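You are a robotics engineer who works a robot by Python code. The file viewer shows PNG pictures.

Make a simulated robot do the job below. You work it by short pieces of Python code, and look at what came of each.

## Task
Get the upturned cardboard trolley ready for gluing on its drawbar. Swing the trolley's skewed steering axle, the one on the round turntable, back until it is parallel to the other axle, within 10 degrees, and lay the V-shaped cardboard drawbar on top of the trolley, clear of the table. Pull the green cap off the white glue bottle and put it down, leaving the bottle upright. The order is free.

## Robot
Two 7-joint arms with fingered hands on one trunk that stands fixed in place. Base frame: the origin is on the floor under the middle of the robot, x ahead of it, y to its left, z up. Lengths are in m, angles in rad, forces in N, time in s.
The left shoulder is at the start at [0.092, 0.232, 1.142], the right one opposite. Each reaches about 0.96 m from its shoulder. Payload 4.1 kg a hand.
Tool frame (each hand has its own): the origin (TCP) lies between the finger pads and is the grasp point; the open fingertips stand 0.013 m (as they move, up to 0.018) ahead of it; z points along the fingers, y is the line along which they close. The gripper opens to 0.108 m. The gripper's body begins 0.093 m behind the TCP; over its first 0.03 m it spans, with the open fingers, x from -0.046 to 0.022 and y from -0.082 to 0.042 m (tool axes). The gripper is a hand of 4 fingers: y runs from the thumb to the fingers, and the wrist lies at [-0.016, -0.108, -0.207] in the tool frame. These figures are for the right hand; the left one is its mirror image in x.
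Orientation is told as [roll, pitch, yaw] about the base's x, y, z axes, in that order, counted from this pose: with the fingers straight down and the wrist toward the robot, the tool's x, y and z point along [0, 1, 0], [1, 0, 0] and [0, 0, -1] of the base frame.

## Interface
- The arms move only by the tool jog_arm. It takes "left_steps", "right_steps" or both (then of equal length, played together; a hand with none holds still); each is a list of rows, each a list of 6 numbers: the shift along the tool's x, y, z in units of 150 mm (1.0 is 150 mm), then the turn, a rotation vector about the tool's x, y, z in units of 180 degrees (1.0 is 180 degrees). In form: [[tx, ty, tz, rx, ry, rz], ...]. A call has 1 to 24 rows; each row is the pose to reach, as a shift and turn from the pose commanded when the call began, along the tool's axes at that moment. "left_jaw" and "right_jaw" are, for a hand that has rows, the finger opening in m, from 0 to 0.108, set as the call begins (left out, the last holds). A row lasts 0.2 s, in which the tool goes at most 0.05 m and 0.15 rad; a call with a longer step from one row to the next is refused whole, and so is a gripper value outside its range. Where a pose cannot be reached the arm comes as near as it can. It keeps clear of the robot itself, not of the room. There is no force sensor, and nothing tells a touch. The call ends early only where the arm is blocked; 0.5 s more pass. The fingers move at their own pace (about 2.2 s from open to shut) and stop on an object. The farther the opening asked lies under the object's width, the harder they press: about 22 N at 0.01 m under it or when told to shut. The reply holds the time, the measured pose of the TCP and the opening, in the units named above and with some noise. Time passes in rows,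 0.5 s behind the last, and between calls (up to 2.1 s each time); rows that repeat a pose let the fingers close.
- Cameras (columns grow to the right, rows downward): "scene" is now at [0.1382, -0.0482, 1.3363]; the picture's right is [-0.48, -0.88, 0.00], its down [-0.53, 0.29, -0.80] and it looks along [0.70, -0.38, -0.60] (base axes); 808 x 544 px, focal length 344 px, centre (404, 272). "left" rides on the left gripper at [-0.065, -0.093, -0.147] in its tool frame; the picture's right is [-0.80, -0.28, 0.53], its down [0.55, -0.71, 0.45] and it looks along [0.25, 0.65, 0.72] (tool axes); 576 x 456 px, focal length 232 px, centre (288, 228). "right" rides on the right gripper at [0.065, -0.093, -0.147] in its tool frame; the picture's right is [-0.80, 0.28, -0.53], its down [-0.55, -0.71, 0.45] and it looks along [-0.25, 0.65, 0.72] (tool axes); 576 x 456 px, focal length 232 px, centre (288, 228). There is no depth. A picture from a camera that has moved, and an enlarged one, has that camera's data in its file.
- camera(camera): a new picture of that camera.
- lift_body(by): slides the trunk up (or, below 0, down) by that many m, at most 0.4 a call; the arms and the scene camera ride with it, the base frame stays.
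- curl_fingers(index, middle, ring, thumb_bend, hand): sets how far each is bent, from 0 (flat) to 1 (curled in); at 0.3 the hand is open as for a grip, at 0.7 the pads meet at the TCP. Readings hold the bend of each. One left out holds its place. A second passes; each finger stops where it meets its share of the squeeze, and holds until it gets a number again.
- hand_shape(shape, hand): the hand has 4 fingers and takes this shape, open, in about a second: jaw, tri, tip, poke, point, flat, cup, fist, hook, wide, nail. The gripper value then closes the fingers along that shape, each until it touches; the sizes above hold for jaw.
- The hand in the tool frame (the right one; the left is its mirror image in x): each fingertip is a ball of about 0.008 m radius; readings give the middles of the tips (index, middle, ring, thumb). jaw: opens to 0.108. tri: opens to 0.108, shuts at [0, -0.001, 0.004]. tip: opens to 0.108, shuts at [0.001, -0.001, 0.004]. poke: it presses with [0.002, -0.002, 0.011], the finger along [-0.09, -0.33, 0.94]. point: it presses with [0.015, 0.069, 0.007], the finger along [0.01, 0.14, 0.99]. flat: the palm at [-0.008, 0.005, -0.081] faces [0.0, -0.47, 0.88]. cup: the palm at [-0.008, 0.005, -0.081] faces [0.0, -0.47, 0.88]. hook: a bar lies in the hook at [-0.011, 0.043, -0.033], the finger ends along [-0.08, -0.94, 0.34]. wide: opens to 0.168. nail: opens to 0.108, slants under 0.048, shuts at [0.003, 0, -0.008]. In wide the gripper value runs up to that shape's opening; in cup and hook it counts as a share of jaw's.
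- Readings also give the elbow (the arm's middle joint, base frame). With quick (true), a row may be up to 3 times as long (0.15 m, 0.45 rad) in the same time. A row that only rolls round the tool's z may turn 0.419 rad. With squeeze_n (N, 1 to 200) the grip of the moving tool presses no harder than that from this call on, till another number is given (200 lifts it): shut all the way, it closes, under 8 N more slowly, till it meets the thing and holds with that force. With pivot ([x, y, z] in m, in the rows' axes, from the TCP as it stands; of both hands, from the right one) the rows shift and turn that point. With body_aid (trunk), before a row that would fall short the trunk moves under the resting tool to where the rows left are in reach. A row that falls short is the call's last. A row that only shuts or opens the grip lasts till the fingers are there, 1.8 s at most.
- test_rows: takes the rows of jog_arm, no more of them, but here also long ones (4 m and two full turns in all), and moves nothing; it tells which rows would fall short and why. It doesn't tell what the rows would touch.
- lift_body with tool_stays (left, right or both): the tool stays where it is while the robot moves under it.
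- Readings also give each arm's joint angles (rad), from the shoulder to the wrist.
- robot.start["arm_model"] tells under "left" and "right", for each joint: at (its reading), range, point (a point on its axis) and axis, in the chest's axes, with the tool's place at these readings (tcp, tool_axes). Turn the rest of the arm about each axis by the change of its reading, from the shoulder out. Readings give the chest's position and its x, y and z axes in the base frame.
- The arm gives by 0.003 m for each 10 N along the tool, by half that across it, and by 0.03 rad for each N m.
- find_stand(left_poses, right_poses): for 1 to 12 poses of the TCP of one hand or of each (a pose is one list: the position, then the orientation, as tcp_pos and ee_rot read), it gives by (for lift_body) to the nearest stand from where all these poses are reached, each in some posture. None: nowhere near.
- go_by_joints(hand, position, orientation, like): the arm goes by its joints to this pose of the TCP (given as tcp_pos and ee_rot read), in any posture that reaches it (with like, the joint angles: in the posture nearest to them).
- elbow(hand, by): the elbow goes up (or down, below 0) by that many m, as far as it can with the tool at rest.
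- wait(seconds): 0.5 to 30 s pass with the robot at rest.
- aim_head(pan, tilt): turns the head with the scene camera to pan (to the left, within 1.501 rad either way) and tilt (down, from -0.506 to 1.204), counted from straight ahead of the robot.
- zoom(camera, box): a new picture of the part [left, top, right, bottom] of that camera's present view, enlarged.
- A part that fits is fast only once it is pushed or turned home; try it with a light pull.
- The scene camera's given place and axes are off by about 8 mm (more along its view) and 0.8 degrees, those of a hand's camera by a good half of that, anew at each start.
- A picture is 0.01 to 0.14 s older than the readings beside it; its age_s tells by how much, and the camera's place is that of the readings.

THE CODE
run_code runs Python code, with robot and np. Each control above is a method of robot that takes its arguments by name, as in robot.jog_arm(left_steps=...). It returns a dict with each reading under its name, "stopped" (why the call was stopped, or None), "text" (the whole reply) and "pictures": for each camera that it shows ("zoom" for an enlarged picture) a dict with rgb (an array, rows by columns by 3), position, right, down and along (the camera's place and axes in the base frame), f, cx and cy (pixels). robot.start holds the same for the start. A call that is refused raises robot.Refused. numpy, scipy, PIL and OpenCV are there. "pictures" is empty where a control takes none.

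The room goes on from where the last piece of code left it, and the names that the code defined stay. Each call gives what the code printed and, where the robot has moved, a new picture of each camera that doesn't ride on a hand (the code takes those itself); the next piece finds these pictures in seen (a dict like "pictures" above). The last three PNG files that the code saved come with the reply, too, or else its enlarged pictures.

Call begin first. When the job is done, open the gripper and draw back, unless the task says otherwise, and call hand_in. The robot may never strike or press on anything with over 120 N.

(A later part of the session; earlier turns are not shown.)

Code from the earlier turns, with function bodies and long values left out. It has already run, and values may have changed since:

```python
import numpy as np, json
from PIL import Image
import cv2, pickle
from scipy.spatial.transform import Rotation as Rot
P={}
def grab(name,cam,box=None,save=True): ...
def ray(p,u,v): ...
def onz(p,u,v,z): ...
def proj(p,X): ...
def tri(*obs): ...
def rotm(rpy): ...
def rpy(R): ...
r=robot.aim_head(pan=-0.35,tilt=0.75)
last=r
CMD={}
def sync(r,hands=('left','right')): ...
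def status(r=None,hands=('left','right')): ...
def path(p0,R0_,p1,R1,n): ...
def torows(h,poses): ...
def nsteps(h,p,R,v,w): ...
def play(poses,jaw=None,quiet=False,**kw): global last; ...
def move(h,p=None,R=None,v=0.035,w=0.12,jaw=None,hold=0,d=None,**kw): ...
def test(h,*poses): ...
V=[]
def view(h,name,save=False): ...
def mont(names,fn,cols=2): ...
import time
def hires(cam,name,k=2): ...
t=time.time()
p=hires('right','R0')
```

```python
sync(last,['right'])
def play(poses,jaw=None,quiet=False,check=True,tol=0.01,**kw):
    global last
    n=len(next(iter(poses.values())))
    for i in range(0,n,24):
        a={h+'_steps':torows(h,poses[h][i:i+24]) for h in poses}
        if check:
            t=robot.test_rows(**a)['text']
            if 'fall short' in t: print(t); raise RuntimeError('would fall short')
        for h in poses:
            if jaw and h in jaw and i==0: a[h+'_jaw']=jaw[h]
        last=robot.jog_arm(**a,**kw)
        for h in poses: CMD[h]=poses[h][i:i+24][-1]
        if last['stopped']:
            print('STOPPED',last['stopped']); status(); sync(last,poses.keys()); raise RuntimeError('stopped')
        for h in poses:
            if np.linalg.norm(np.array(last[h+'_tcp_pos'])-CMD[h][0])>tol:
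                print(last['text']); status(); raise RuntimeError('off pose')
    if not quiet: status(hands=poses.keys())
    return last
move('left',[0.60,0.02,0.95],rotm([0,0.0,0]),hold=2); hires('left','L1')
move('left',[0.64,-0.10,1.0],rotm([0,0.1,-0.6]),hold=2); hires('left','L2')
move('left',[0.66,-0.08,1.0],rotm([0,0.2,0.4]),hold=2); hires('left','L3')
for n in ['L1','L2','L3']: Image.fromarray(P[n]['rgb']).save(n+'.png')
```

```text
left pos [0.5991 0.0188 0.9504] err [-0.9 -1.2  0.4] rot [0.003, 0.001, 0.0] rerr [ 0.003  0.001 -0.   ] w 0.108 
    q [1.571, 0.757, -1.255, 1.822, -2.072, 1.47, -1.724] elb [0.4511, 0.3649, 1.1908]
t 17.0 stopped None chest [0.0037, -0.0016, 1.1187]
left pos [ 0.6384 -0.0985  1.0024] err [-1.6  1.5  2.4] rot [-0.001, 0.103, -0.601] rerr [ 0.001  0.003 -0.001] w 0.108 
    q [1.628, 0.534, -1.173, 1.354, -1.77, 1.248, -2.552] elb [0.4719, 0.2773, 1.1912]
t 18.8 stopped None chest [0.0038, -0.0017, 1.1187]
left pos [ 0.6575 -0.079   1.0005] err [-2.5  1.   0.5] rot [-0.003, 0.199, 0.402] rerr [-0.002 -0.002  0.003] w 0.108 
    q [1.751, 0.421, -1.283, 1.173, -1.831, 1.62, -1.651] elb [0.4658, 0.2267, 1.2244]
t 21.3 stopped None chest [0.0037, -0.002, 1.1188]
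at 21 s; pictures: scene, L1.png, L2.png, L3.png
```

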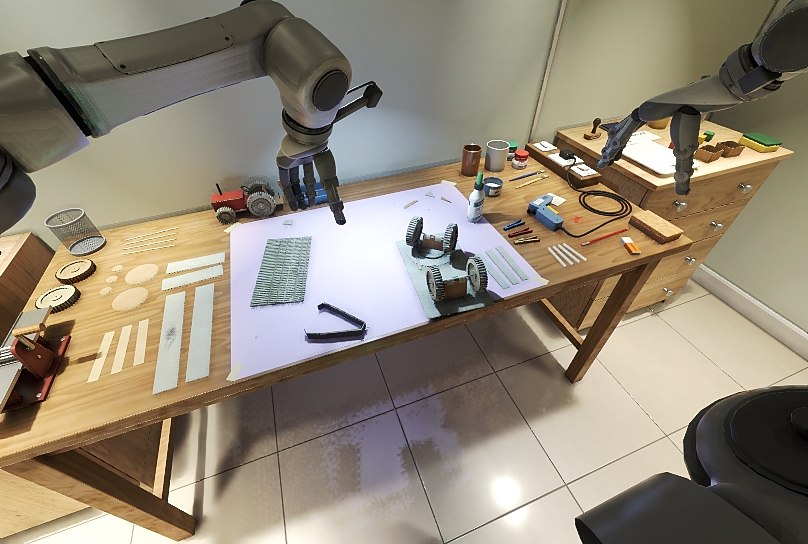

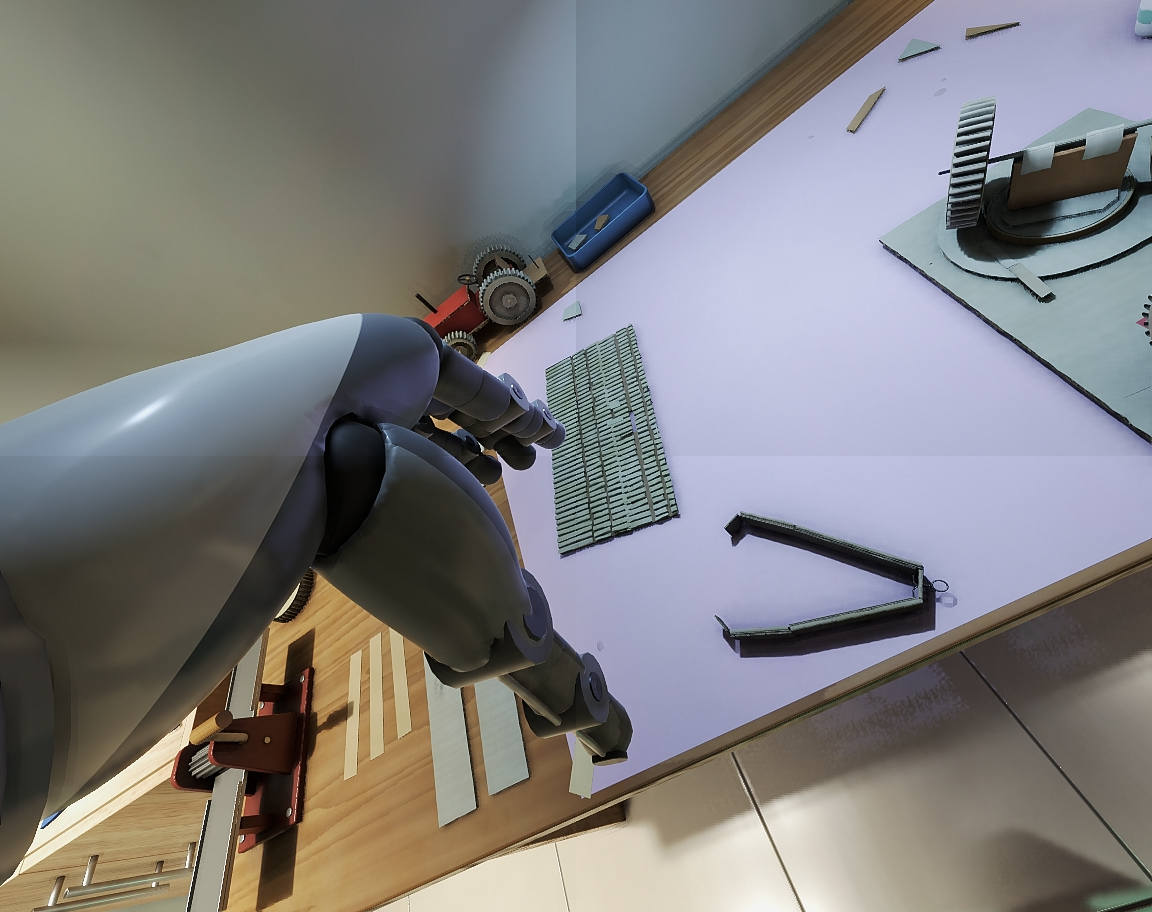

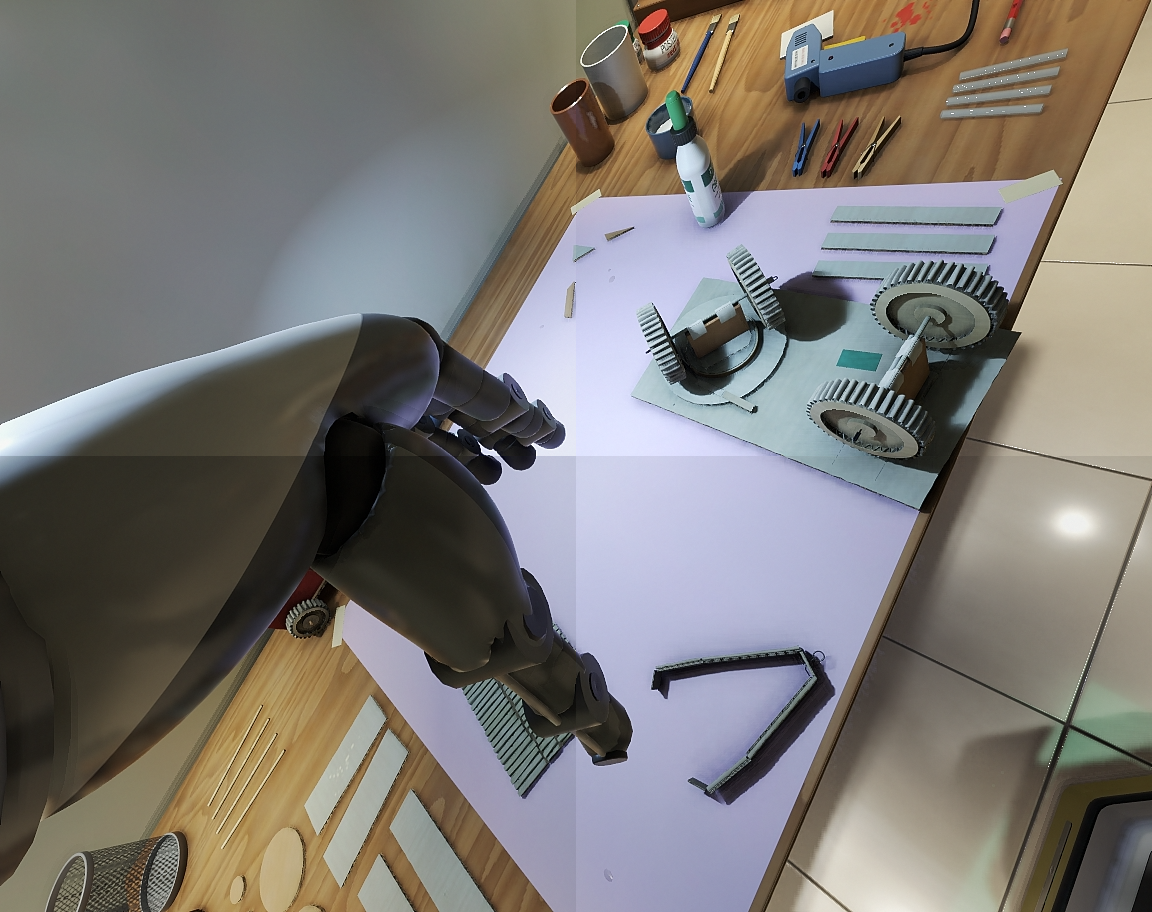

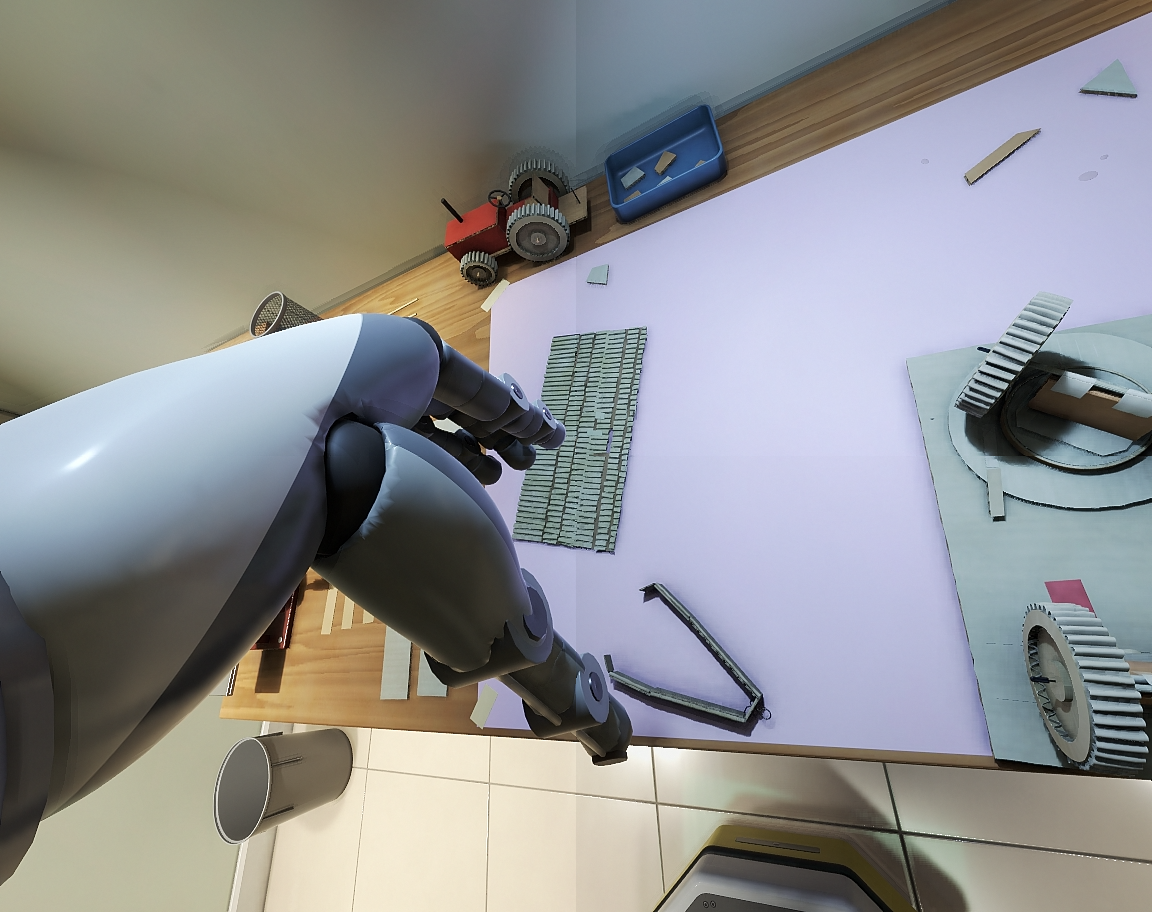

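```python
from scipy.optimize import least_squares
def ortho(p,z,xr=(0.48,1.12),yr=(-0.85,0.35),res=0.001):
    if isinstance(p,str): p=P[p]
    xs=np.arange(xr[1],xr[0],-res); ys=np.arange(yr[1],yr[0],-res)
    X,Y=np.meshgrid(xs,ys,indexing='ij')
    W=np.stack([X,Y,np.full_like(X,z)],-1)
    uv=proj(p,W).astype(np.float32)-0.5
    front=((W-p['position'])@p['along'])>0.02
    uv[~front]=-10
    return cv2.remap(p['rgb'],uv[...,0],uv[...,1],cv2.INTER_LINEAR)
for n in V: 
    P[n].setdefault('raw',{k:np.array(P[n][k]) for k in ('position','right','down','along')})
Z0=0.755
O={n:ortho(n,Z0) for n in V}
sift=cv2.SIFT_create(contrastThreshold=0.02)
KP={}
for n in V:
    g=cv2.cvtColor(O[n],cv2.COLOR_RGB2GRAY)
    m=cv2.erode((g>0).astype(np.uint8),np.ones((15,15)))
    KP[n]=sift.detectAndCompute(g,m)
def o2w(pt): return np.array([1.12-pt[1]*0.001,0.35-pt[0]*0.001,Z0])
MT=[]
bf=cv2.BFMatcher()
for i,a in enumerate(V):
    for b in V[i+1:]:
        ka,da=KP[a];kb,db=KP[b];c=0
        for m1,m2 in bf.knnMatch(da,db,k=2):
            pa=np.array(ka[m1.queryIdx].pt);pb=np.array(kb[m1.trainIdx].pt)
            if m1.distance<0.75*m2.distance and np.linalg.norm(pa-pb)<28 and ka[m1.queryIdx].size<14:
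                MT.append((a,b,proj(a,o2w(pa)),proj(b,o2w(pb))));c+=1
        print(a,b,c,end='; ')
print(len(MT))
```

```text
R0 L0 37; R0 S0 60; R0 R1 206; R0 R2 67; R0 R3 86; R0 R4 77; R0 R5 109; R0 R6 268; R0 L1 36; R0 L2 68; R0 L3 43; L0 S0 75; L0 R1 20; L0 R2 30; L0 R3 18; L0 R4 26; L0 R5 24; L0 R6 25; L0 L1 203; L0 L2 136; L0 L3 58; S0 R1 62; S0 R2 51; S0 R3 38; S0 R4 36; S0 R5 46; S0 R6 59; S0 L1 86; S0 L2 173; S0 L3 60; R1 R2 104; R1 R3 66; R1 R4 71; R1 R5 113; R1 R6 99; R1 L1 19; R1 L2 40; R1 L3 15; R2 R3 50; R2 R4 86; R2 R5 58; R2 R6 31; R2 L1 17; R2 L2 29; R2 L3 21; R3 R4 254; R3 R5 33; R3 R6 61; R3 L1 18; R3 L2 32; R3 L3 18; R4 R5 34; R4 R6 59; R4 L1 9; R4 L2 34; R4 L3 14; R5 R6 63; R5 L1 16; R5 L2 55; R5 L3 6; R6 L1 17; R6 L2 28; R6 L3 17; L1 L2 56; L1 L3 50; L2 L3 49; 4025
at 21 s; pictures: none, as the robot has not moved
```

```python
cams=['left','right','scene']
def corrected(raw,x):
    C=np.stack([raw['right'],raw['down'],raw['along']],1)
    U,_,Vt=np.linalg.svd(C);C=U@Vt
    return raw['position']+C@x[:3], C@Rot.from_rotvec(x[3:6]).as_matrix()
ia=np.array([V.index(m[0]) for m in MT]);ib=np.array([V.index(m[1]) for m in MT])
def nd(n,uv): p=P[n]; d=np.array([(uv[0]-p['cx'])/p['f'],(uv[1]-p['cy'])/p['f'],1]); return d/np.linalg.norm(d)
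Da=np.array([nd(m[0],m[2]) for m in MT]);Db=np.array([nd(m[1],m[3]) for m in MT])
def geom(x):
    os_=[];Cs=[]
    for k,n in enumerate(V):
        c=cams.index(P[n]['cam'])
        o,C=corrected(P[n]['raw'],x[6*c:6*c+6]+x[18+6*k:24+6*k]);os_.append(o);Cs.append(C)
    os_=np.array(os_);Cs=np.array(Cs)
    oa,ob=os_[ia],os_[ib];da=np.einsum('nij,nj->ni',Cs[ia],Da);db=np.einsum('nij,nj->ni',Cs[ib],Db)
    nrm=np.cross(da,db);s=np.linalg.norm(nrm,axis=1)
    dist=np.einsum('ni,ni->n',ob-oa,nrm)/s
    ta=np.einsum('ni,ni->n',np.cross(ob-oa,db),nrm)/s**2
    X=oa+da*ta[:,None]
    return dist,X,s,(oa,da,ob,db)
sig=np.r_[[.004]*3,[.007]*3,[.004]*3,[.007]*3,[.007]*3,[.012]*3,np.tile([.0005]*3+[.001]*3,len(V))]
def res(x,w):
    d,X,s,_=geom(x); return np.r_[d*w/0.001,x/sig]
x=np.zeros(18+6*len(V))
w=np.ones(len(MT))*0.1
for it in range(8):
    x=least_squares(res,x,args=(w,),x_scale=sig).x
    d,X,s,_=geom(x); sc=max(0.0006,0.005/(1.6**it))
    w=0.6/np.sqrt(1+(d/sc)**2)**2
print(x[:18].reshape(3,6)); print(np.median(abs(d)))
ok=(abs(d)<0.001)&(s>0.3)
print(np.histogram(X[ok,2],bins=np.arange(0.735,0.78,0.001)))
print(x[18:].reshape(-1,6)*1000)
```

```text
[[ 0.0034  0.0004  0.0047  0.0048  0.0054 -0.0023]
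 [-0.0019 -0.0039  0.0048  0.0046 -0.0035 -0.0001]
 [ 0.0023  0.004  -0.0081 -0.0046 -0.0022  0.0152]]
0.000304392618830463
(array([  0,   1,   0,   0,   1,   0,   0,   0,   5,   3,   7,  26,  67, 195, 307,  95,  42,  68, 110,  69,  32,  42,  89,  54,  11,  10,   5,   7,
         3,   2,   2,   2,   4,   5,   2,   0,   0,   0,   0,   1,   0,   0,   1,   0,   7]), array([0.735, 0.736, 0.737, 0.738, 0.739, 0.74 , 0.741, 0.742, 0.743, 0.744, 0.745, 0.746, 0.747, 0.748, 0.749, 0.75 , 0.751, 0.752, 0.753, 0.754,
       0.755, 0.756, 0.757, 0.758, 0.759, 0.76 , 0.761, 0.762, 0.763, 0.764, 0.765, 0.766, 0.767, 0.768, 0.769, 0.77 , 0.771, 0.772, 0.773, 0.774,
       0.775, 0.776, 0.777, 0.778, 0.779, 0.78 ]))
[[ 0.086  -0.4211  0.0893  0.5395  0.0527 -0.6387]
 [-0.0283 -0.2242  0.0255  0.4715 -0.2032 -0.8135]
 [ 0.0116  0.0203 -0.0414 -0.0319 -0.0156  0.1053]
 [ 0.0775 -0.4309 -0.3217  1.0319 -0.1042 -0.1407]
 [-0.3982  0.3981  0.5548 -0.9359 -0.4189 -0.891 ]
 [-0.2943  0.0093  0.2202 -0.2914 -0.3764 -0.3851]
 [ 0.5037  0.1506 -0.2224 -0.5761  0.7206  1.4766]
 [-0.1556  0.2072 -0.219   0.1145 -0.0866 -0.2964]
 [ 0.151   0.0256 -0.026   0.2116  0.1419  0.8737]
 [ 0.0036  0.1829 -0.0034 -0.3242  0.035  -0.6529]
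 [ 0.0764 -0.0012  0.2627 -0.297   0.5202  1.632 ]
 [ 0.0014  0.0483 -0.2108  0.2485 -0.2412 -0.212 ]]
at 21 s; pictures: none, as the robot has not moved
```

```python
XC={c:x[6*i:6*i+6].copy() for i,c in enumerate(cams)}
def applycal(p,xx):
    p.setdefault('raw',{k:np.array(p[k]) for k in ('position','right','down','along')})
    o,C=corrected(p['raw'],xx); p['position']=o;p['right'],p['down'],p['along']=C.T
for k,n in enumerate(V): applycal(P[n],XC[P[n]['cam']]+x[18+6*k:24+6*k])
for n in P:
    if n not in V: applycal(P[n],XC[{'s':'scene','r':'right','l':'left'}[n[0]]])
def grab(name,cam,box=None,save=True):
    if box is None: p=robot.camera(camera=cam)['pictures'][cam]
    else: p=robot.zoom(camera=cam,box=[int(b) for b in box])['pictures']['zoom']
    p=dict(p); p['cam']=cam; applycal(p,XC[cam]); P[name]=p
    if save: Image.fromarray(p['rgb']).save(name+'.png')
    return p
_h=hires
def hires2(cam,name,k=2):
    p=_h(cam,name,k); applycal(p,XC[cam]); return p
def zoomat(name,cam,X,size,save=True):
    p=grab('_tmp',cam,save=False); u,v=proj(p,X); W,H=(808,544) if cam=='scene' else (576,456)
    dist=(np.array(X)-p['position'])@p['along']; hw=max(size/2*p['f']/dist,W/12); hw=min(hw,W/2); hh=hw*H/W
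    u=np.clip(u,hw,W-hw);v=np.clip(v,hh,H-hh)
    return grab(name,cam,[u-hw,v-hh,u+hw,v+hh],save)
ZT=0.749
def omap(n,z,xr,yr,res=0.0004,step=0.02):
    im=ortho(n,z,xr,yr,res).copy()
    for xx in np.arange(np.ceil(xr[0]/step)*step,xr[1],step):
        r_=int(round((xr[1]-xx)/res)); ov=im.copy(); cv2.line(ov,(0,r_),(im.shape[1],r_),(255,255,0),1); im=cv2.addWeighted(ov,.3,im,.7,0); cv2.putText(im,'%.2f'%xx,(0,r_),0,0.4,(255,0,0),1)
    for yy in np.arange(np.ceil(yr[0]/step)*step,yr[1],step):
        c=int(round((yr[1]-yy)/res)); ov=im.copy(); cv2.line(ov,(c,0),(c,im.shape[0]),(255,255,0),1); im=cv2.addWeighted(ov,.3,im,.7,0); cv2.putText(im,'%.2f'%yy,(c-18,12),0,0.35,(255,0,0),1)
    return im
print('FL',tri(('L1',880,240),('L2',631,396),('L3',906,360),('R2',371,361)))
print('FR',tri(('R1',442,451),('R2',507,468),('R3',462,427),('R4',367,419)))
print('NL',tri(('L2',921,507),('R5',181,584),('s1',355,502)))
print('NR',tri(('L2',1021,332),('R5',403,629),('R3',76,510),('R2',290,754)))
print('cap top',tri(('s2',371,126),('r2',373,130),('R4',517,429),('R5',628,302),('L2',673,95)))
print('cap base',tri(('s2',370,202),('r2',339,167)))
print('axle end front R',tri(('s1',448,158),('r1',428,207)))
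print('axle front L hub',tri(('s1',283,137),('r1',388,97),('R4',257,286)))
print('axle front L end',tri(('L1',940,173),('L3',978,348)))
print('axle rear L end',tri(('s1',340,353),('l1',545,324),('L3',1032,678),('L2',856,440)))
print('hubRear R',tri(('s1',528,295),('L2',931,316)))
print('db ring',tri(('s3',578,313),('l2',465,254),('L1',940,586),('L3',766,714)))
print('db a',tri(('s3',317,193),('l2',133,105),('L1',742,513)))
print('db b',tri(('s3',204,362),('l2',94,287),('L1',716,616)))
print('db c',tri(('s3',562,277),('l2',437,221),('L1',923,566)))
mont([omap('R2',0.815,(0.50,0.86),(-0.46,-0.20)),omap('R2',0.754,(0.50,0.86),(-0.46,-0.20))],'a.png')
mont([omap('L1',0.772,(0.52,0.72),(-0.16,0.06)),omap('L2',0.772,(0.52,0.72),(-0.16,0.06))],'b.png')
mont([omap('R4',0.825,(0.76,1.0),(-0.64,-0.42)),omap('R4',0.749,(0.76,1.0),(-0.64,-0.42))],'c.png')
```

```text
FL (array([ 0.8206, -0.2582,  0.755 ]), array([0.0008, 0.0004, 0.0005, 0.0003]))
FR (array([ 0.8057, -0.4153,  0.7547]), array([0.0016, 0.0006, 0.0004, 0.0011]))
NL (array([ 0.5488, -0.2354,  0.7565]), array([0.0013, 0.0007, 0.0014]))
NR (array([ 0.5345, -0.3877,  0.7581]), array([0.0004, 0.0005, 0.0002, 0.0003]))
cap top (array([ 0.8465, -0.5097,  0.8928]), array([0.0018, 0.0014, 0.0006, 0.0002, 0.001 ]))
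cap base (array([ 0.8484, -0.5106,  0.8621]), array([0.0007, 0.0007]))
axle end front R (array([ 0.7057, -0.3792,  0.8088]), array([0.001, 0.001]))
axle front L hub (array([ 0.7734, -0.3028,  0.81  ]), array([0.0002, 0.0015, 0.0015]))
axle front L end (array([ 0.79  , -0.2836,  0.8102]), array([0.0005, 0.0005]))
axle rear L end (array([ 0.5958, -0.2515,  0.8102]), array([0.0007, 0.    , 0.001 , 0.0008]))
hubRear R (array([ 0.5844, -0.3565,  0.8099]), array([0.0002, 0.0002]))
db ring (array([ 0.5684, -0.1079,  0.7596]), array([0.0003, 0.0003, 0.0003, 0.0003]))
db a (array([ 0.6643, -0.0381,  0.7674]), array([0.0001, 0.0005, 0.0006]))
db b (array([0.6088, 0.014 , 0.7674]), array([0.0002, 0.0002, 0.0004]))
db c (array([ 0.5793, -0.1066,  0.7689]), array([0.0004, 0.0002, 0.0002]))
at 21 s; pictures: a.png, b.png, c.png
```

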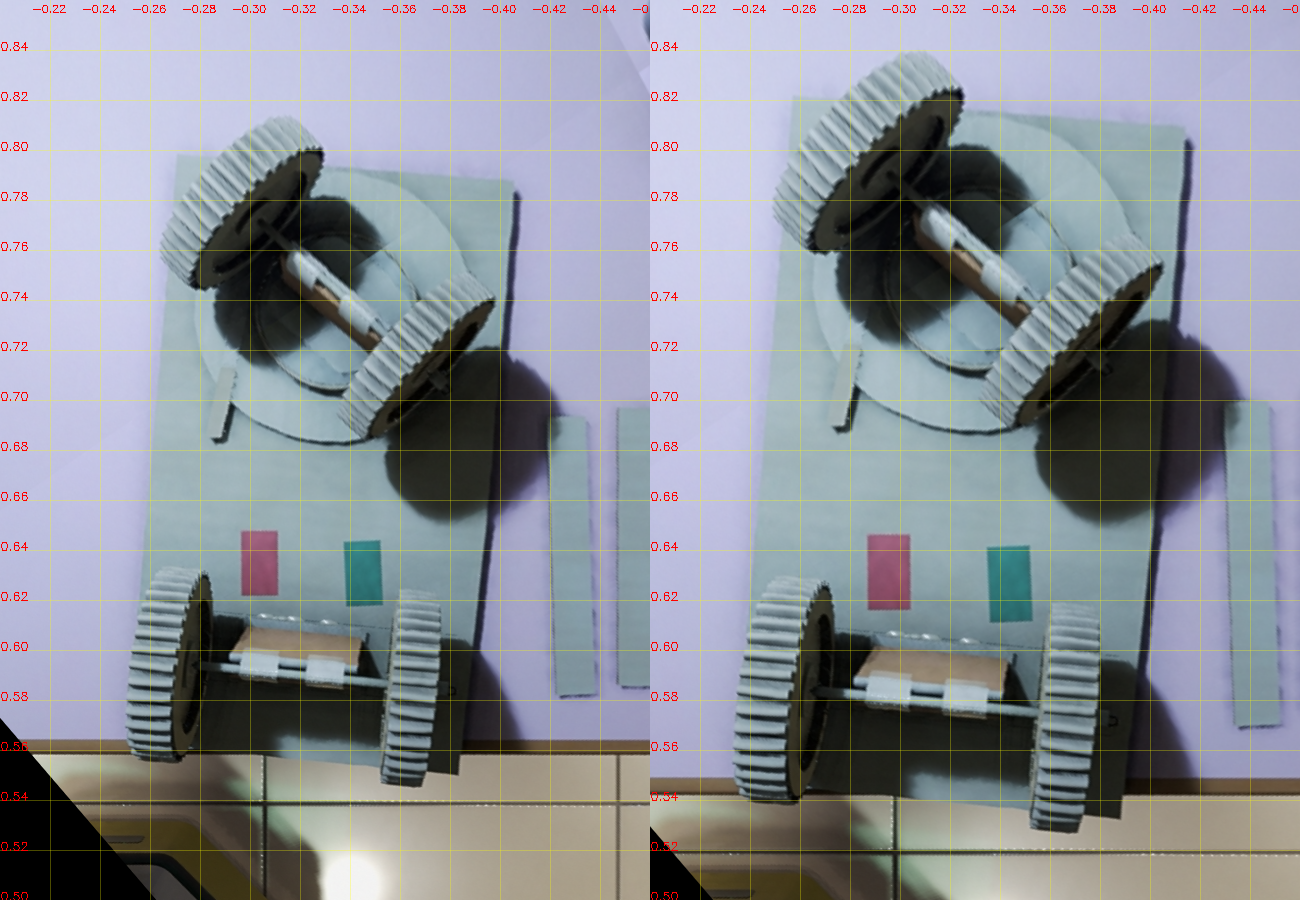

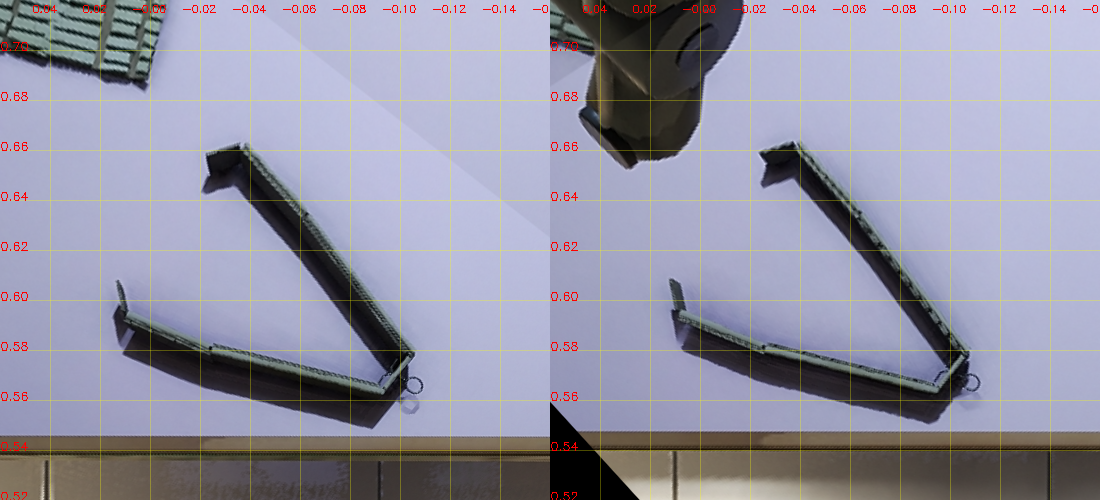

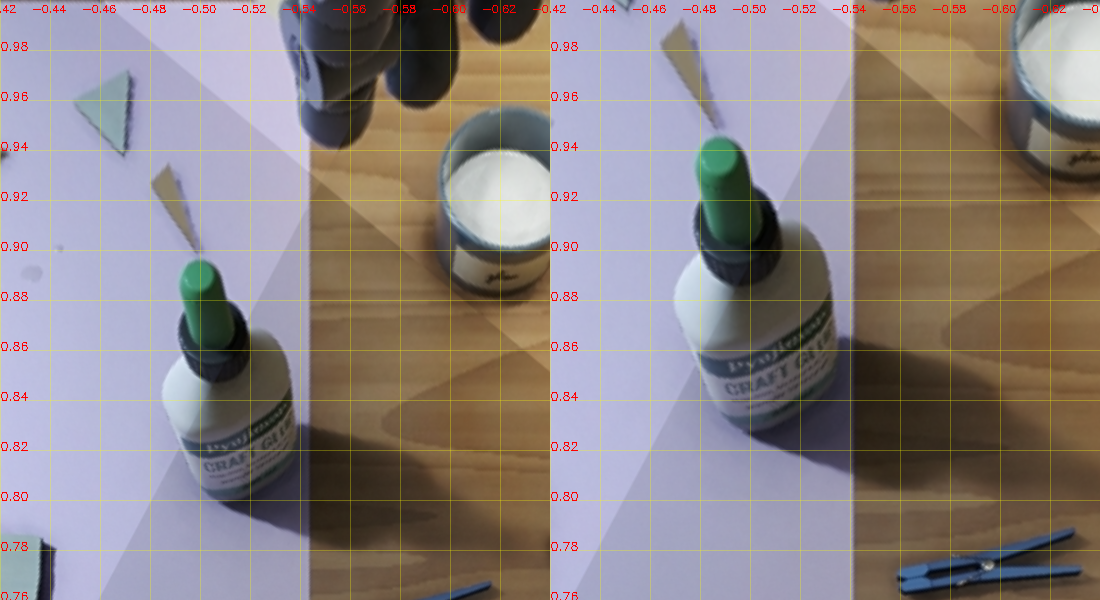

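```python
move('left',[0.55,0.22,1.03],rotm([0,0,0]))
test('right',([0.55,-0.30,1.10],rotm([0,0,0])),([0.55,-0.25,1.10],rotm([0,0,0.9])))
print(robot.find_stand(right_poses=[[0.748,-0.332,0.80,0,0,-0.72],[0.748,-0.332,0.80,0,0,-0.09],[0.748,-0.332,0.92,0,0,-0.72]])['text'])
move('right',[0.55,-0.30,1.10],rotm([0,0,0]),jaw=0.035,hold=3)
def toolmap(n,h,plane,off=0.0,res=0.0004,r=None):
    r=r or last
    p=P[n];t=np.array(r[h+'_tcp_pos']);R=rotm(r[h+'_ee_rot'])
    a=np.arange(-0.14,0.12,res);zz=np.arange(-0.22,0.04,res)
    Zz,A=np.meshgrid(zz,a,indexing='ij')
    T=np.stack([np.full_like(A,off),A,Zz],-1) if plane=='yz' else np.stack([A,np.full_like(A,off),Zz],-1)
    uv=proj(p,t+T@R.T).astype(np.float32)-0.5
    im=cv2.remap(p['rgb'],uv[...,0],uv[...,1],cv2.INTER_LINEAR)
    for v in np.arange(-0.22,0.04,0.02):
        k=int(round((v+0.22)/res));ov=im.copy();cv2.line(ov,(0,k),(2000,k),(255,255,0),1);im=cv2.addWeighted(ov,.3,im,.7,0);cv2.putText(im,'%.2f'%v,(0,k),0,0.4,(255,0,0),1)
    for v in np.arange(-0.14,0.12,0.02):
        k=int(round((v+0.14)/res));ov=im.copy();cv2.line(ov,(k,0),(k,2000),(255,255,0),1);im=cv2.addWeighted(ov,.3,im,.7,0);cv2.putText(im,'%.2f'%v,(k-18,12),0,0.35,(255,0,0),1)
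    return im
last=robot.aim_head(pan=-0.4,tilt=0.6)
zoomat('h1','scene',np.array(last['right_tcp_pos'])+[0,0,0.08],0.45)
print(last['right_fingertips'])
```

```text
left pos [0.5454 0.2217 1.0298] err [-4.6  1.7 -0.2] rot [0.0, 0.001, 0.0] rerr [-0.     0.001  0.   ] w 0.108 
    q [1.529, 1.382, -1.155, 2.094, -1.815, 1.335, -2.025] elb [0.2971, 0.5411, 1.2369]
t 23.9 stopped None chest [0.0036, -0.0008, 1.1186]
every row is in reach
right fingertips at the last pose, as now bent (base frame): [[0.581, -0.197, 1.097], [0.596, -0.208, 1.097], [0.61, -0.22, 1.101], [0.517, -0.303, 1.099]]
by: 0.0
right pos [ 0.5482 -0.3025  1.0998] err [-1.8 -2.5 -0.2] rot [0.0, 0.002, 0.002] rerr [-0.     0.002  0.002] w 0.035 
    q [1.185, 1.503, -0.684, 2.353, 1.382, -1.503, 1.159] elb [0.2415, -0.5797, 1.1994]
t 27.1 stopped None chest [0.0042, -0.0007, 1.1178]
[[0.0088, 0.0254, 0.0035], [-0.01, 0.0252, 0.0056], [-0.0273, 0.0265, 0.0015], [-0.0023, -0.0257, 0.0034]]
at 28 s; pictures: scene, h1.png
```

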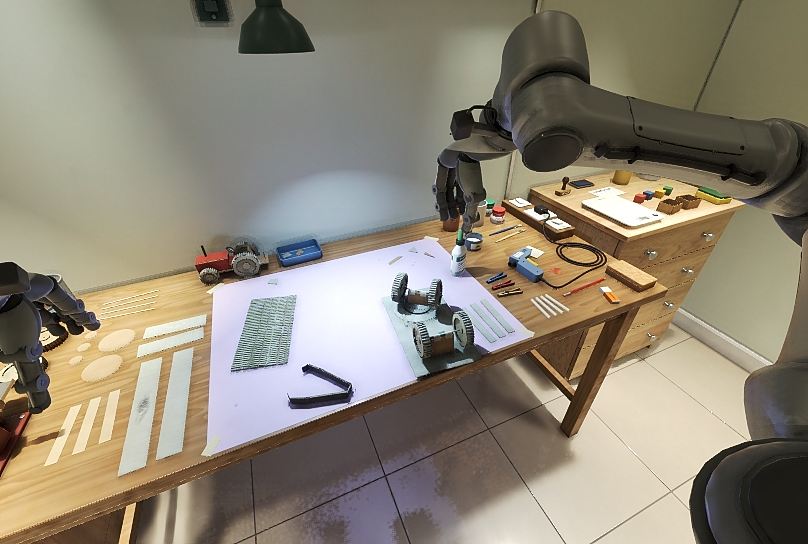

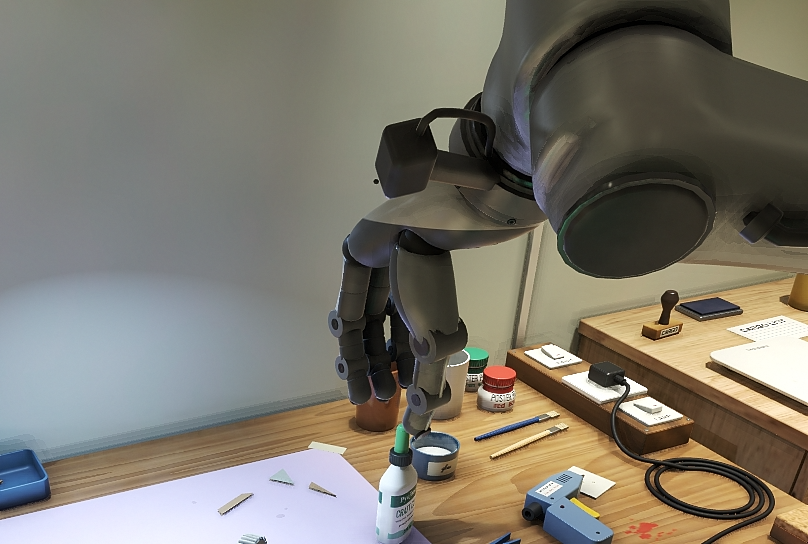

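```python
a1=toolmap('h1','right','xz',off=0.025)
move('right',[0.55,-0.28,1.10],rotm([0,0,0.9])@Rot.from_rotvec([0,0.0,0]).as_matrix(),hold=2)
zoomat('h2','scene',np.array(last['right_tcp_pos'])+[0,0,0.08],0.45,save=False)
a2=toolmap('h2','right','yz',off=0.009)
move('right',[0.55,-0.28,1.10],rotm([0,0,-0.45]),hold=2)
zoomat('h3','scene',np.array(last['right_tcp_pos'])+[0,0,0.08],0.45,save=False)
a3=toolmap('h3','right','xz',off=0.03)
g=lambda im:(255*(im/255.)**0.6).astype(np.uint8)
mont([g(a2),g(a3)],'a.png')
```

```text
right pos [ 0.5487 -0.2815  1.102 ] err [-1.3 -1.5  2. ] rot [0.0, 0.002, 0.899] rerr [-0.002  0.001 -0.001] w 0.035 
    q [1.093, 1.471, -0.531, 2.131, 1.866, -1.278, 0.105] elb [0.2458, -0.5796, 1.1835]
t 30.5 stopped None chest [0.0041, -0.0007, 1.1178]
right pos [ 0.5483 -0.2812  1.0995] err [-1.7 -1.2 -0.5] rot [0.0, 0.004, -0.455] rerr [ 0.002  0.004 -0.005] w 0.035 
    q [1.381, 1.353, -0.853, 2.374, 1.335, -1.85, 1.696] elb [0.2992, -0.5464, 1.2085]
t 33.5 stopped None chest [0.0045, -0.0008, 1.1154]
at 33 s; pictures: scene, a.png
```

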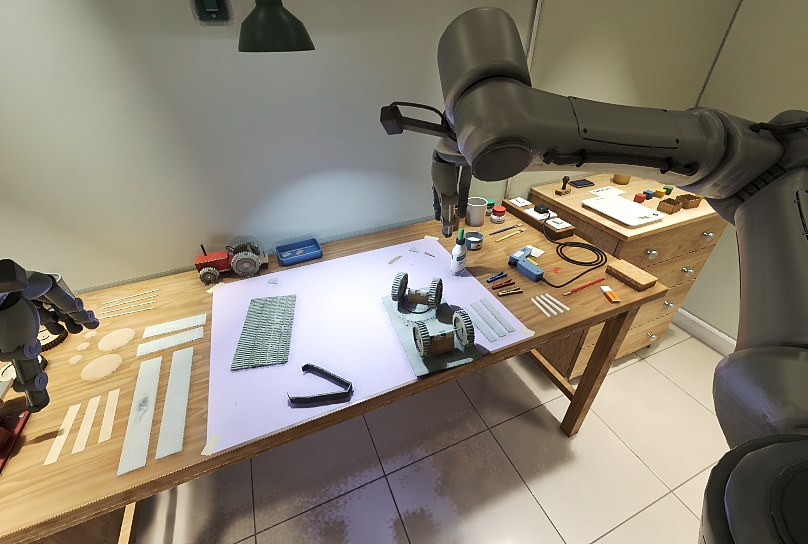

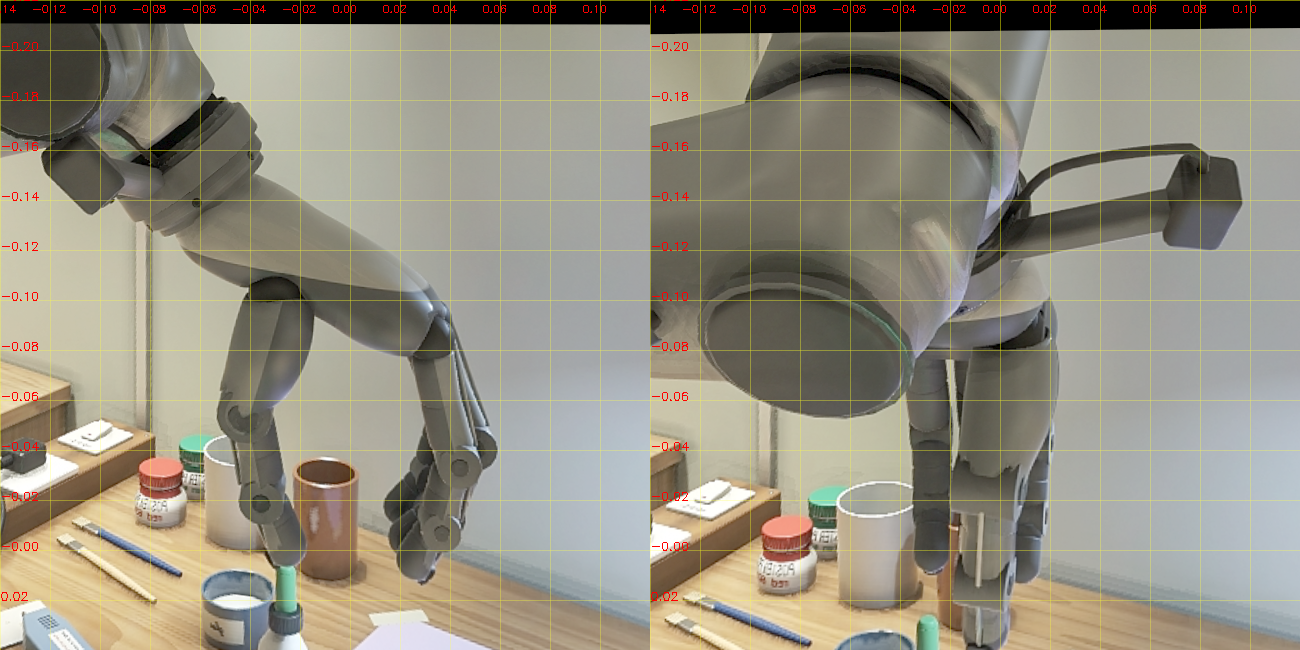

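```python
C0=np.array([0.749,-0.331,0])
def axpose(yawdeg,z):
    R=rotm([0,0,np.radians(yawdeg)])
    return C0+[0,0,z]+0.008*R[:,0],R
test('right',axpose(-41.4,0.95),axpose(-41.4,0.793),axpose(-20,0.793),axpose(-3,0.793),axpose(-3,0.95))
move('right',*axpose(-41.4,0.97))
move('right',*axpose(-41.4,0.88),v=0.025,hold=2)
zoomat('a','right',C0+[0,0,0.81],0.24)
zoomat('b','scene',C0+[0,0,0.83],0.3)
```

```text
every row is in reach
right fingertips at the last pose, as now bent (base frame): [[0.774, -0.317, 0.946], [0.773, -0.336, 0.945], [0.773, -0.353, 0.95], [0.723, -0.325, 0.947]]
right pos [ 0.7519 -0.3287  0.9734] err [-2.4 -3.7  3.4] rot [-0.004, 0.004, -0.724] rerr [-0.     0.006 -0.001] w 0.035 
    q [1.312, 1.031, -1.164, 1.679, 0.942, -1.621, 1.616] elb [0.3852, -0.4791, 1.1397]
t 35.5 stopped None chest [0.0057, 0.0001, 1.1169]
right pos [ 0.7525 -0.3262  0.8801] err [-1.8 -1.2  0.1] rot [-0.003, 0.001, -0.725] rerr [-0.002  0.003 -0.002] w 0.035 
    q [1.173, 0.981, -1.215, 1.658, 0.808, -1.513, 1.688] elb [0.3871, -0.4781, 1.0948]
t 36.8 stopped None chest [0.004, 0.0004, 1.1218]
at 37 s; pictures: scene, a.png, b.png
```

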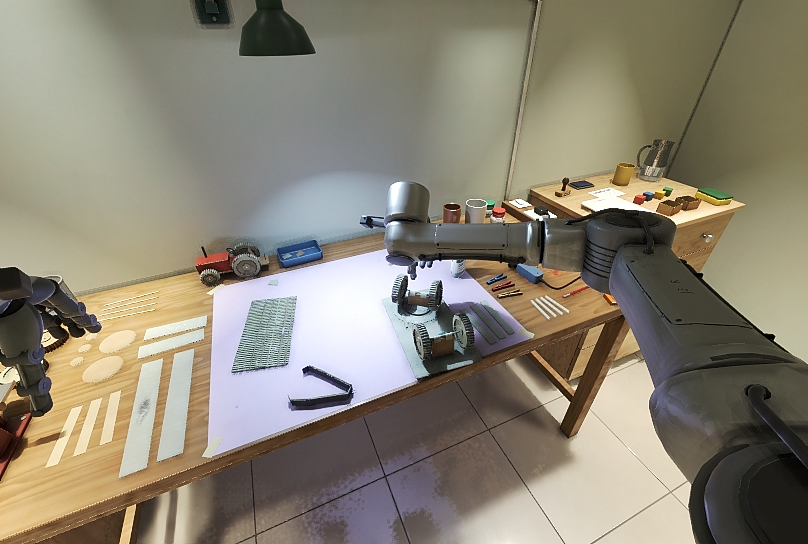

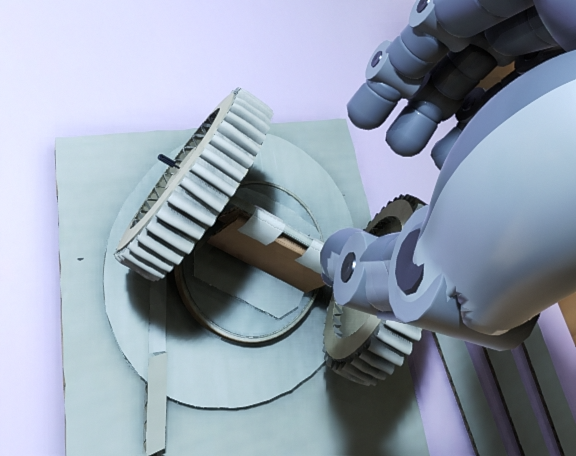

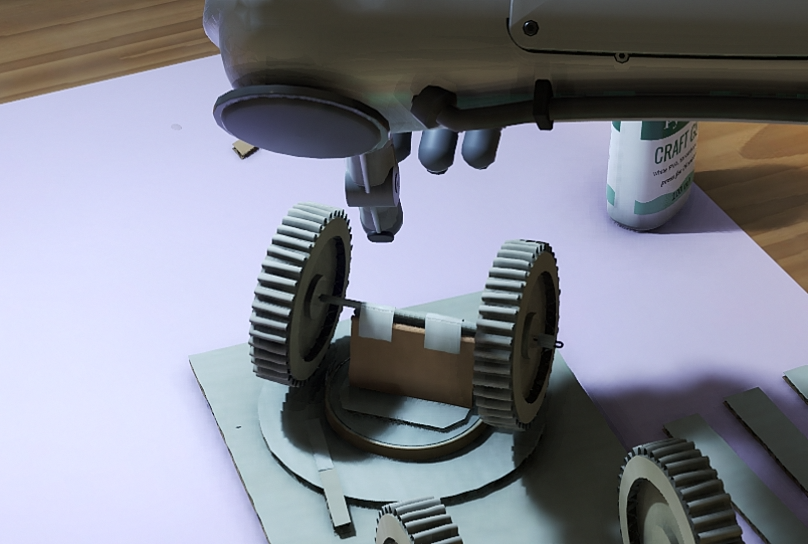

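```python
print('tapeL',tri(('a',241,230),('b',360,337)),tri(('a',267,246),('b',392,341)))
print('axle L end',tri(('a',160,157),('L1',940,173),('L3',978,348)))
print('support bottom R',tri(('a',304,293),('b',471,408)))
for n in 'ab':
    im=P[n]['rgb'].copy()
    for t in last['right_fingertips']:
        X=np.array(last['right_tcp_pos'])+rotm(last['right_ee_rot'])@t
        cv2.circle(im,tuple(int(k) for k in proj(n,X)),4,(255,0,0),-1)
    ax=np.array([np.cos(np.radians(48.6)),np.sin(np.radians(48.6)),0])
    for s in (-0.064,-0.039,-0.025,0,0.025,0.039,0.064):
        cv2.circle(im,tuple(int(k) for k in proj(n,C0+[0,0,0.81]+s*ax)),3,(0,255,0),-1)
    Image.fromarray(im).save(n+'.png')
move('right',*axpose(-41.4,0.83),v=0.012,hold=1)
zoomat('c','right',C0+[0,0,0.81],0.2,save=False)
zoomat('d','scene',C0+[0,0,0.83],0.2,save=False)
mont(['c','d'],'c.png')
```

```text
tapeL (array([ 0.755 , -0.3135,  0.7994]), array([0.0014, 0.0014])) (array([ 0.7458, -0.3233,  0.8004]), array([0.0007, 0.0007]))
axle L end (array([ 0.7893, -0.284 ,  0.8106]), array([0.0015, 0.0004, 0.0012]))
support bottom R (array([ 0.7223, -0.3488,  0.773 ]), array([0.0004, 0.0004]))
right pos [ 0.7523 -0.326   0.8307] err [-2.  -1.   0.7] rot [-0.003, 0.001, -0.725] rerr [-0.002  0.003 -0.002] w 0.035 
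    q [1.108, 0.939, -1.236, 1.614, 0.74, -1.457, 1.712] elb [0.3865, -0.4694, 1.0686]
t 38.2 stopped None chest [0.0041, 0.0004, 1.1218]
at 38 s; pictures: scene, a.png, b.png, c.png
```

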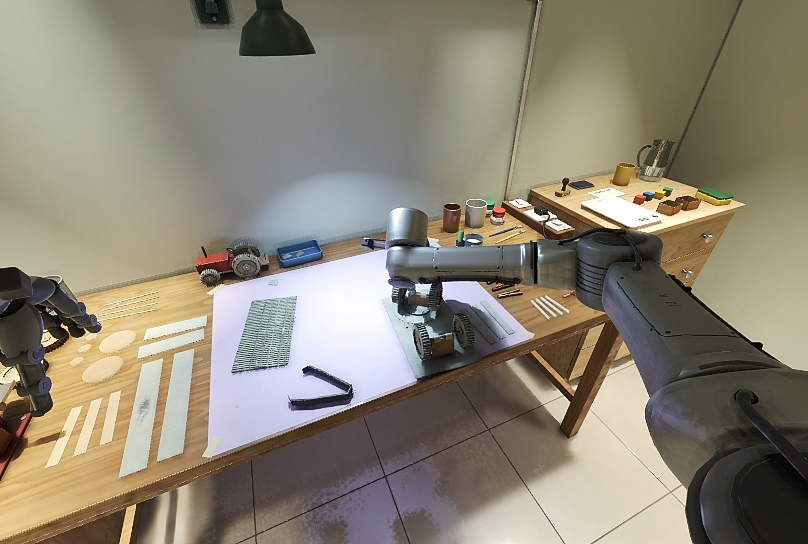

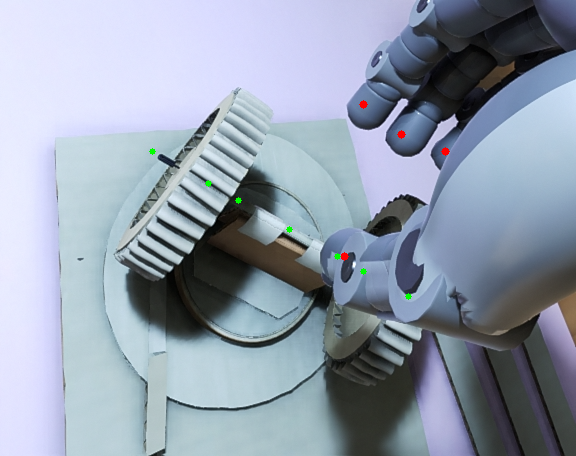

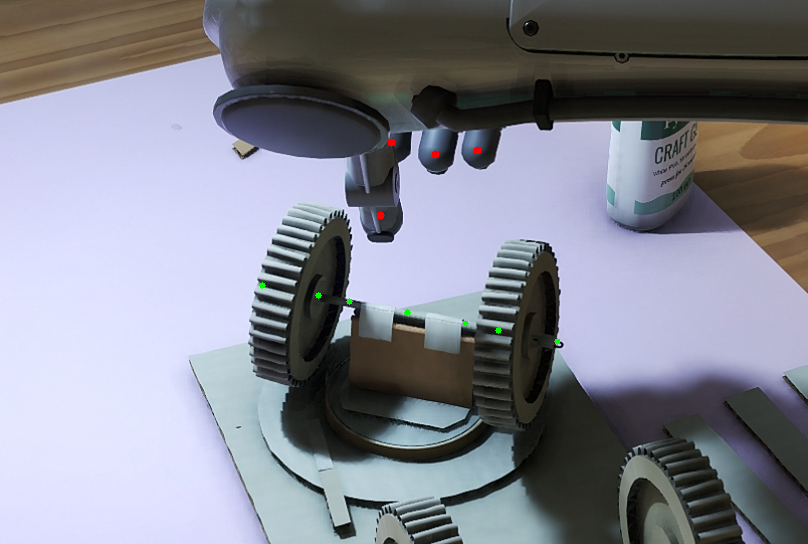

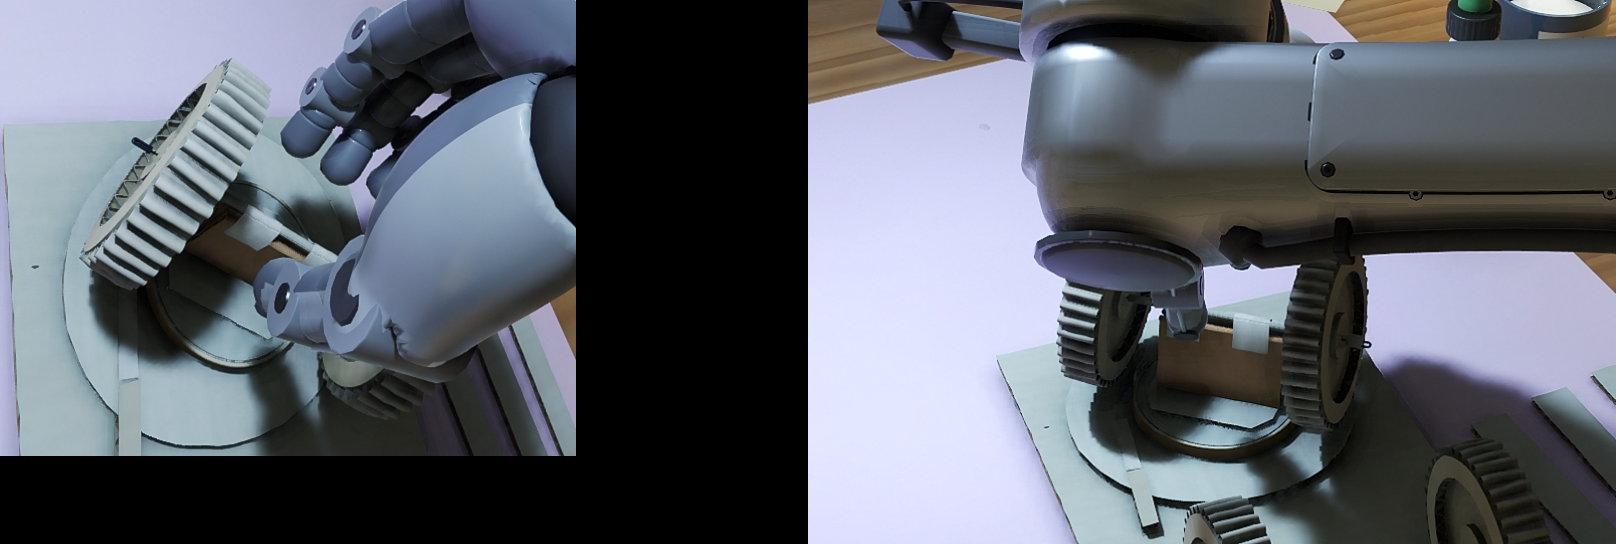

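```python
grab('ref','scene',[360,260,500,390],save=False)
move('right',*axpose(-41.4,0.796),v=0.01,hold=1)
move('right',jaw=0.0,hold=5,squeeze_n=12)
print(last['right_fingertips'],last['right_bend'])
zoomat('c','right',C0+[0,0,0.79],0.24,save=False)
grab('d','scene',[360,260,500,390],save=False)
mont(['c','d'],'c.png')
```

```text
right pos [ 0.7529 -0.3261  0.7958] err [-1.4 -1.1 -0.2] rot [-0.003, 0.001, -0.725] rerr [-0.002  0.003 -0.002] w 0.035 
    q [1.072, 0.909, -1.267, 1.573, 0.698, -1.405, 1.738] elb [0.3861, -0.4676, 1.0511]
t 39.4 stopped None chest [0.0047, -0.0005, 1.1254]
right pos [ 0.7526 -0.3259  0.7959] err [-1.7 -0.9 -0.1] rot [-0.002, -0.001, -0.725] rerr [-0.002  0.001 -0.002] w 0.0064 
    q [1.072, 0.911, -1.267, 1.574, 0.696, -1.405, 1.738] elb [0.3861, -0.4676, 1.0511]
t 42.5 stopped None chest [0.0046, -0.0005, 1.1254]
[[0.0087, 0.0089, 0.0038], [-0.0104, 0.0092, 0.0043], [-0.0268, 0.0074, 0.0001], [0.0004, -0.013, 0.0027]] [0.69, 0.7, 0.7, 0.66]
at 43 s; pictures: scene, c.png
```

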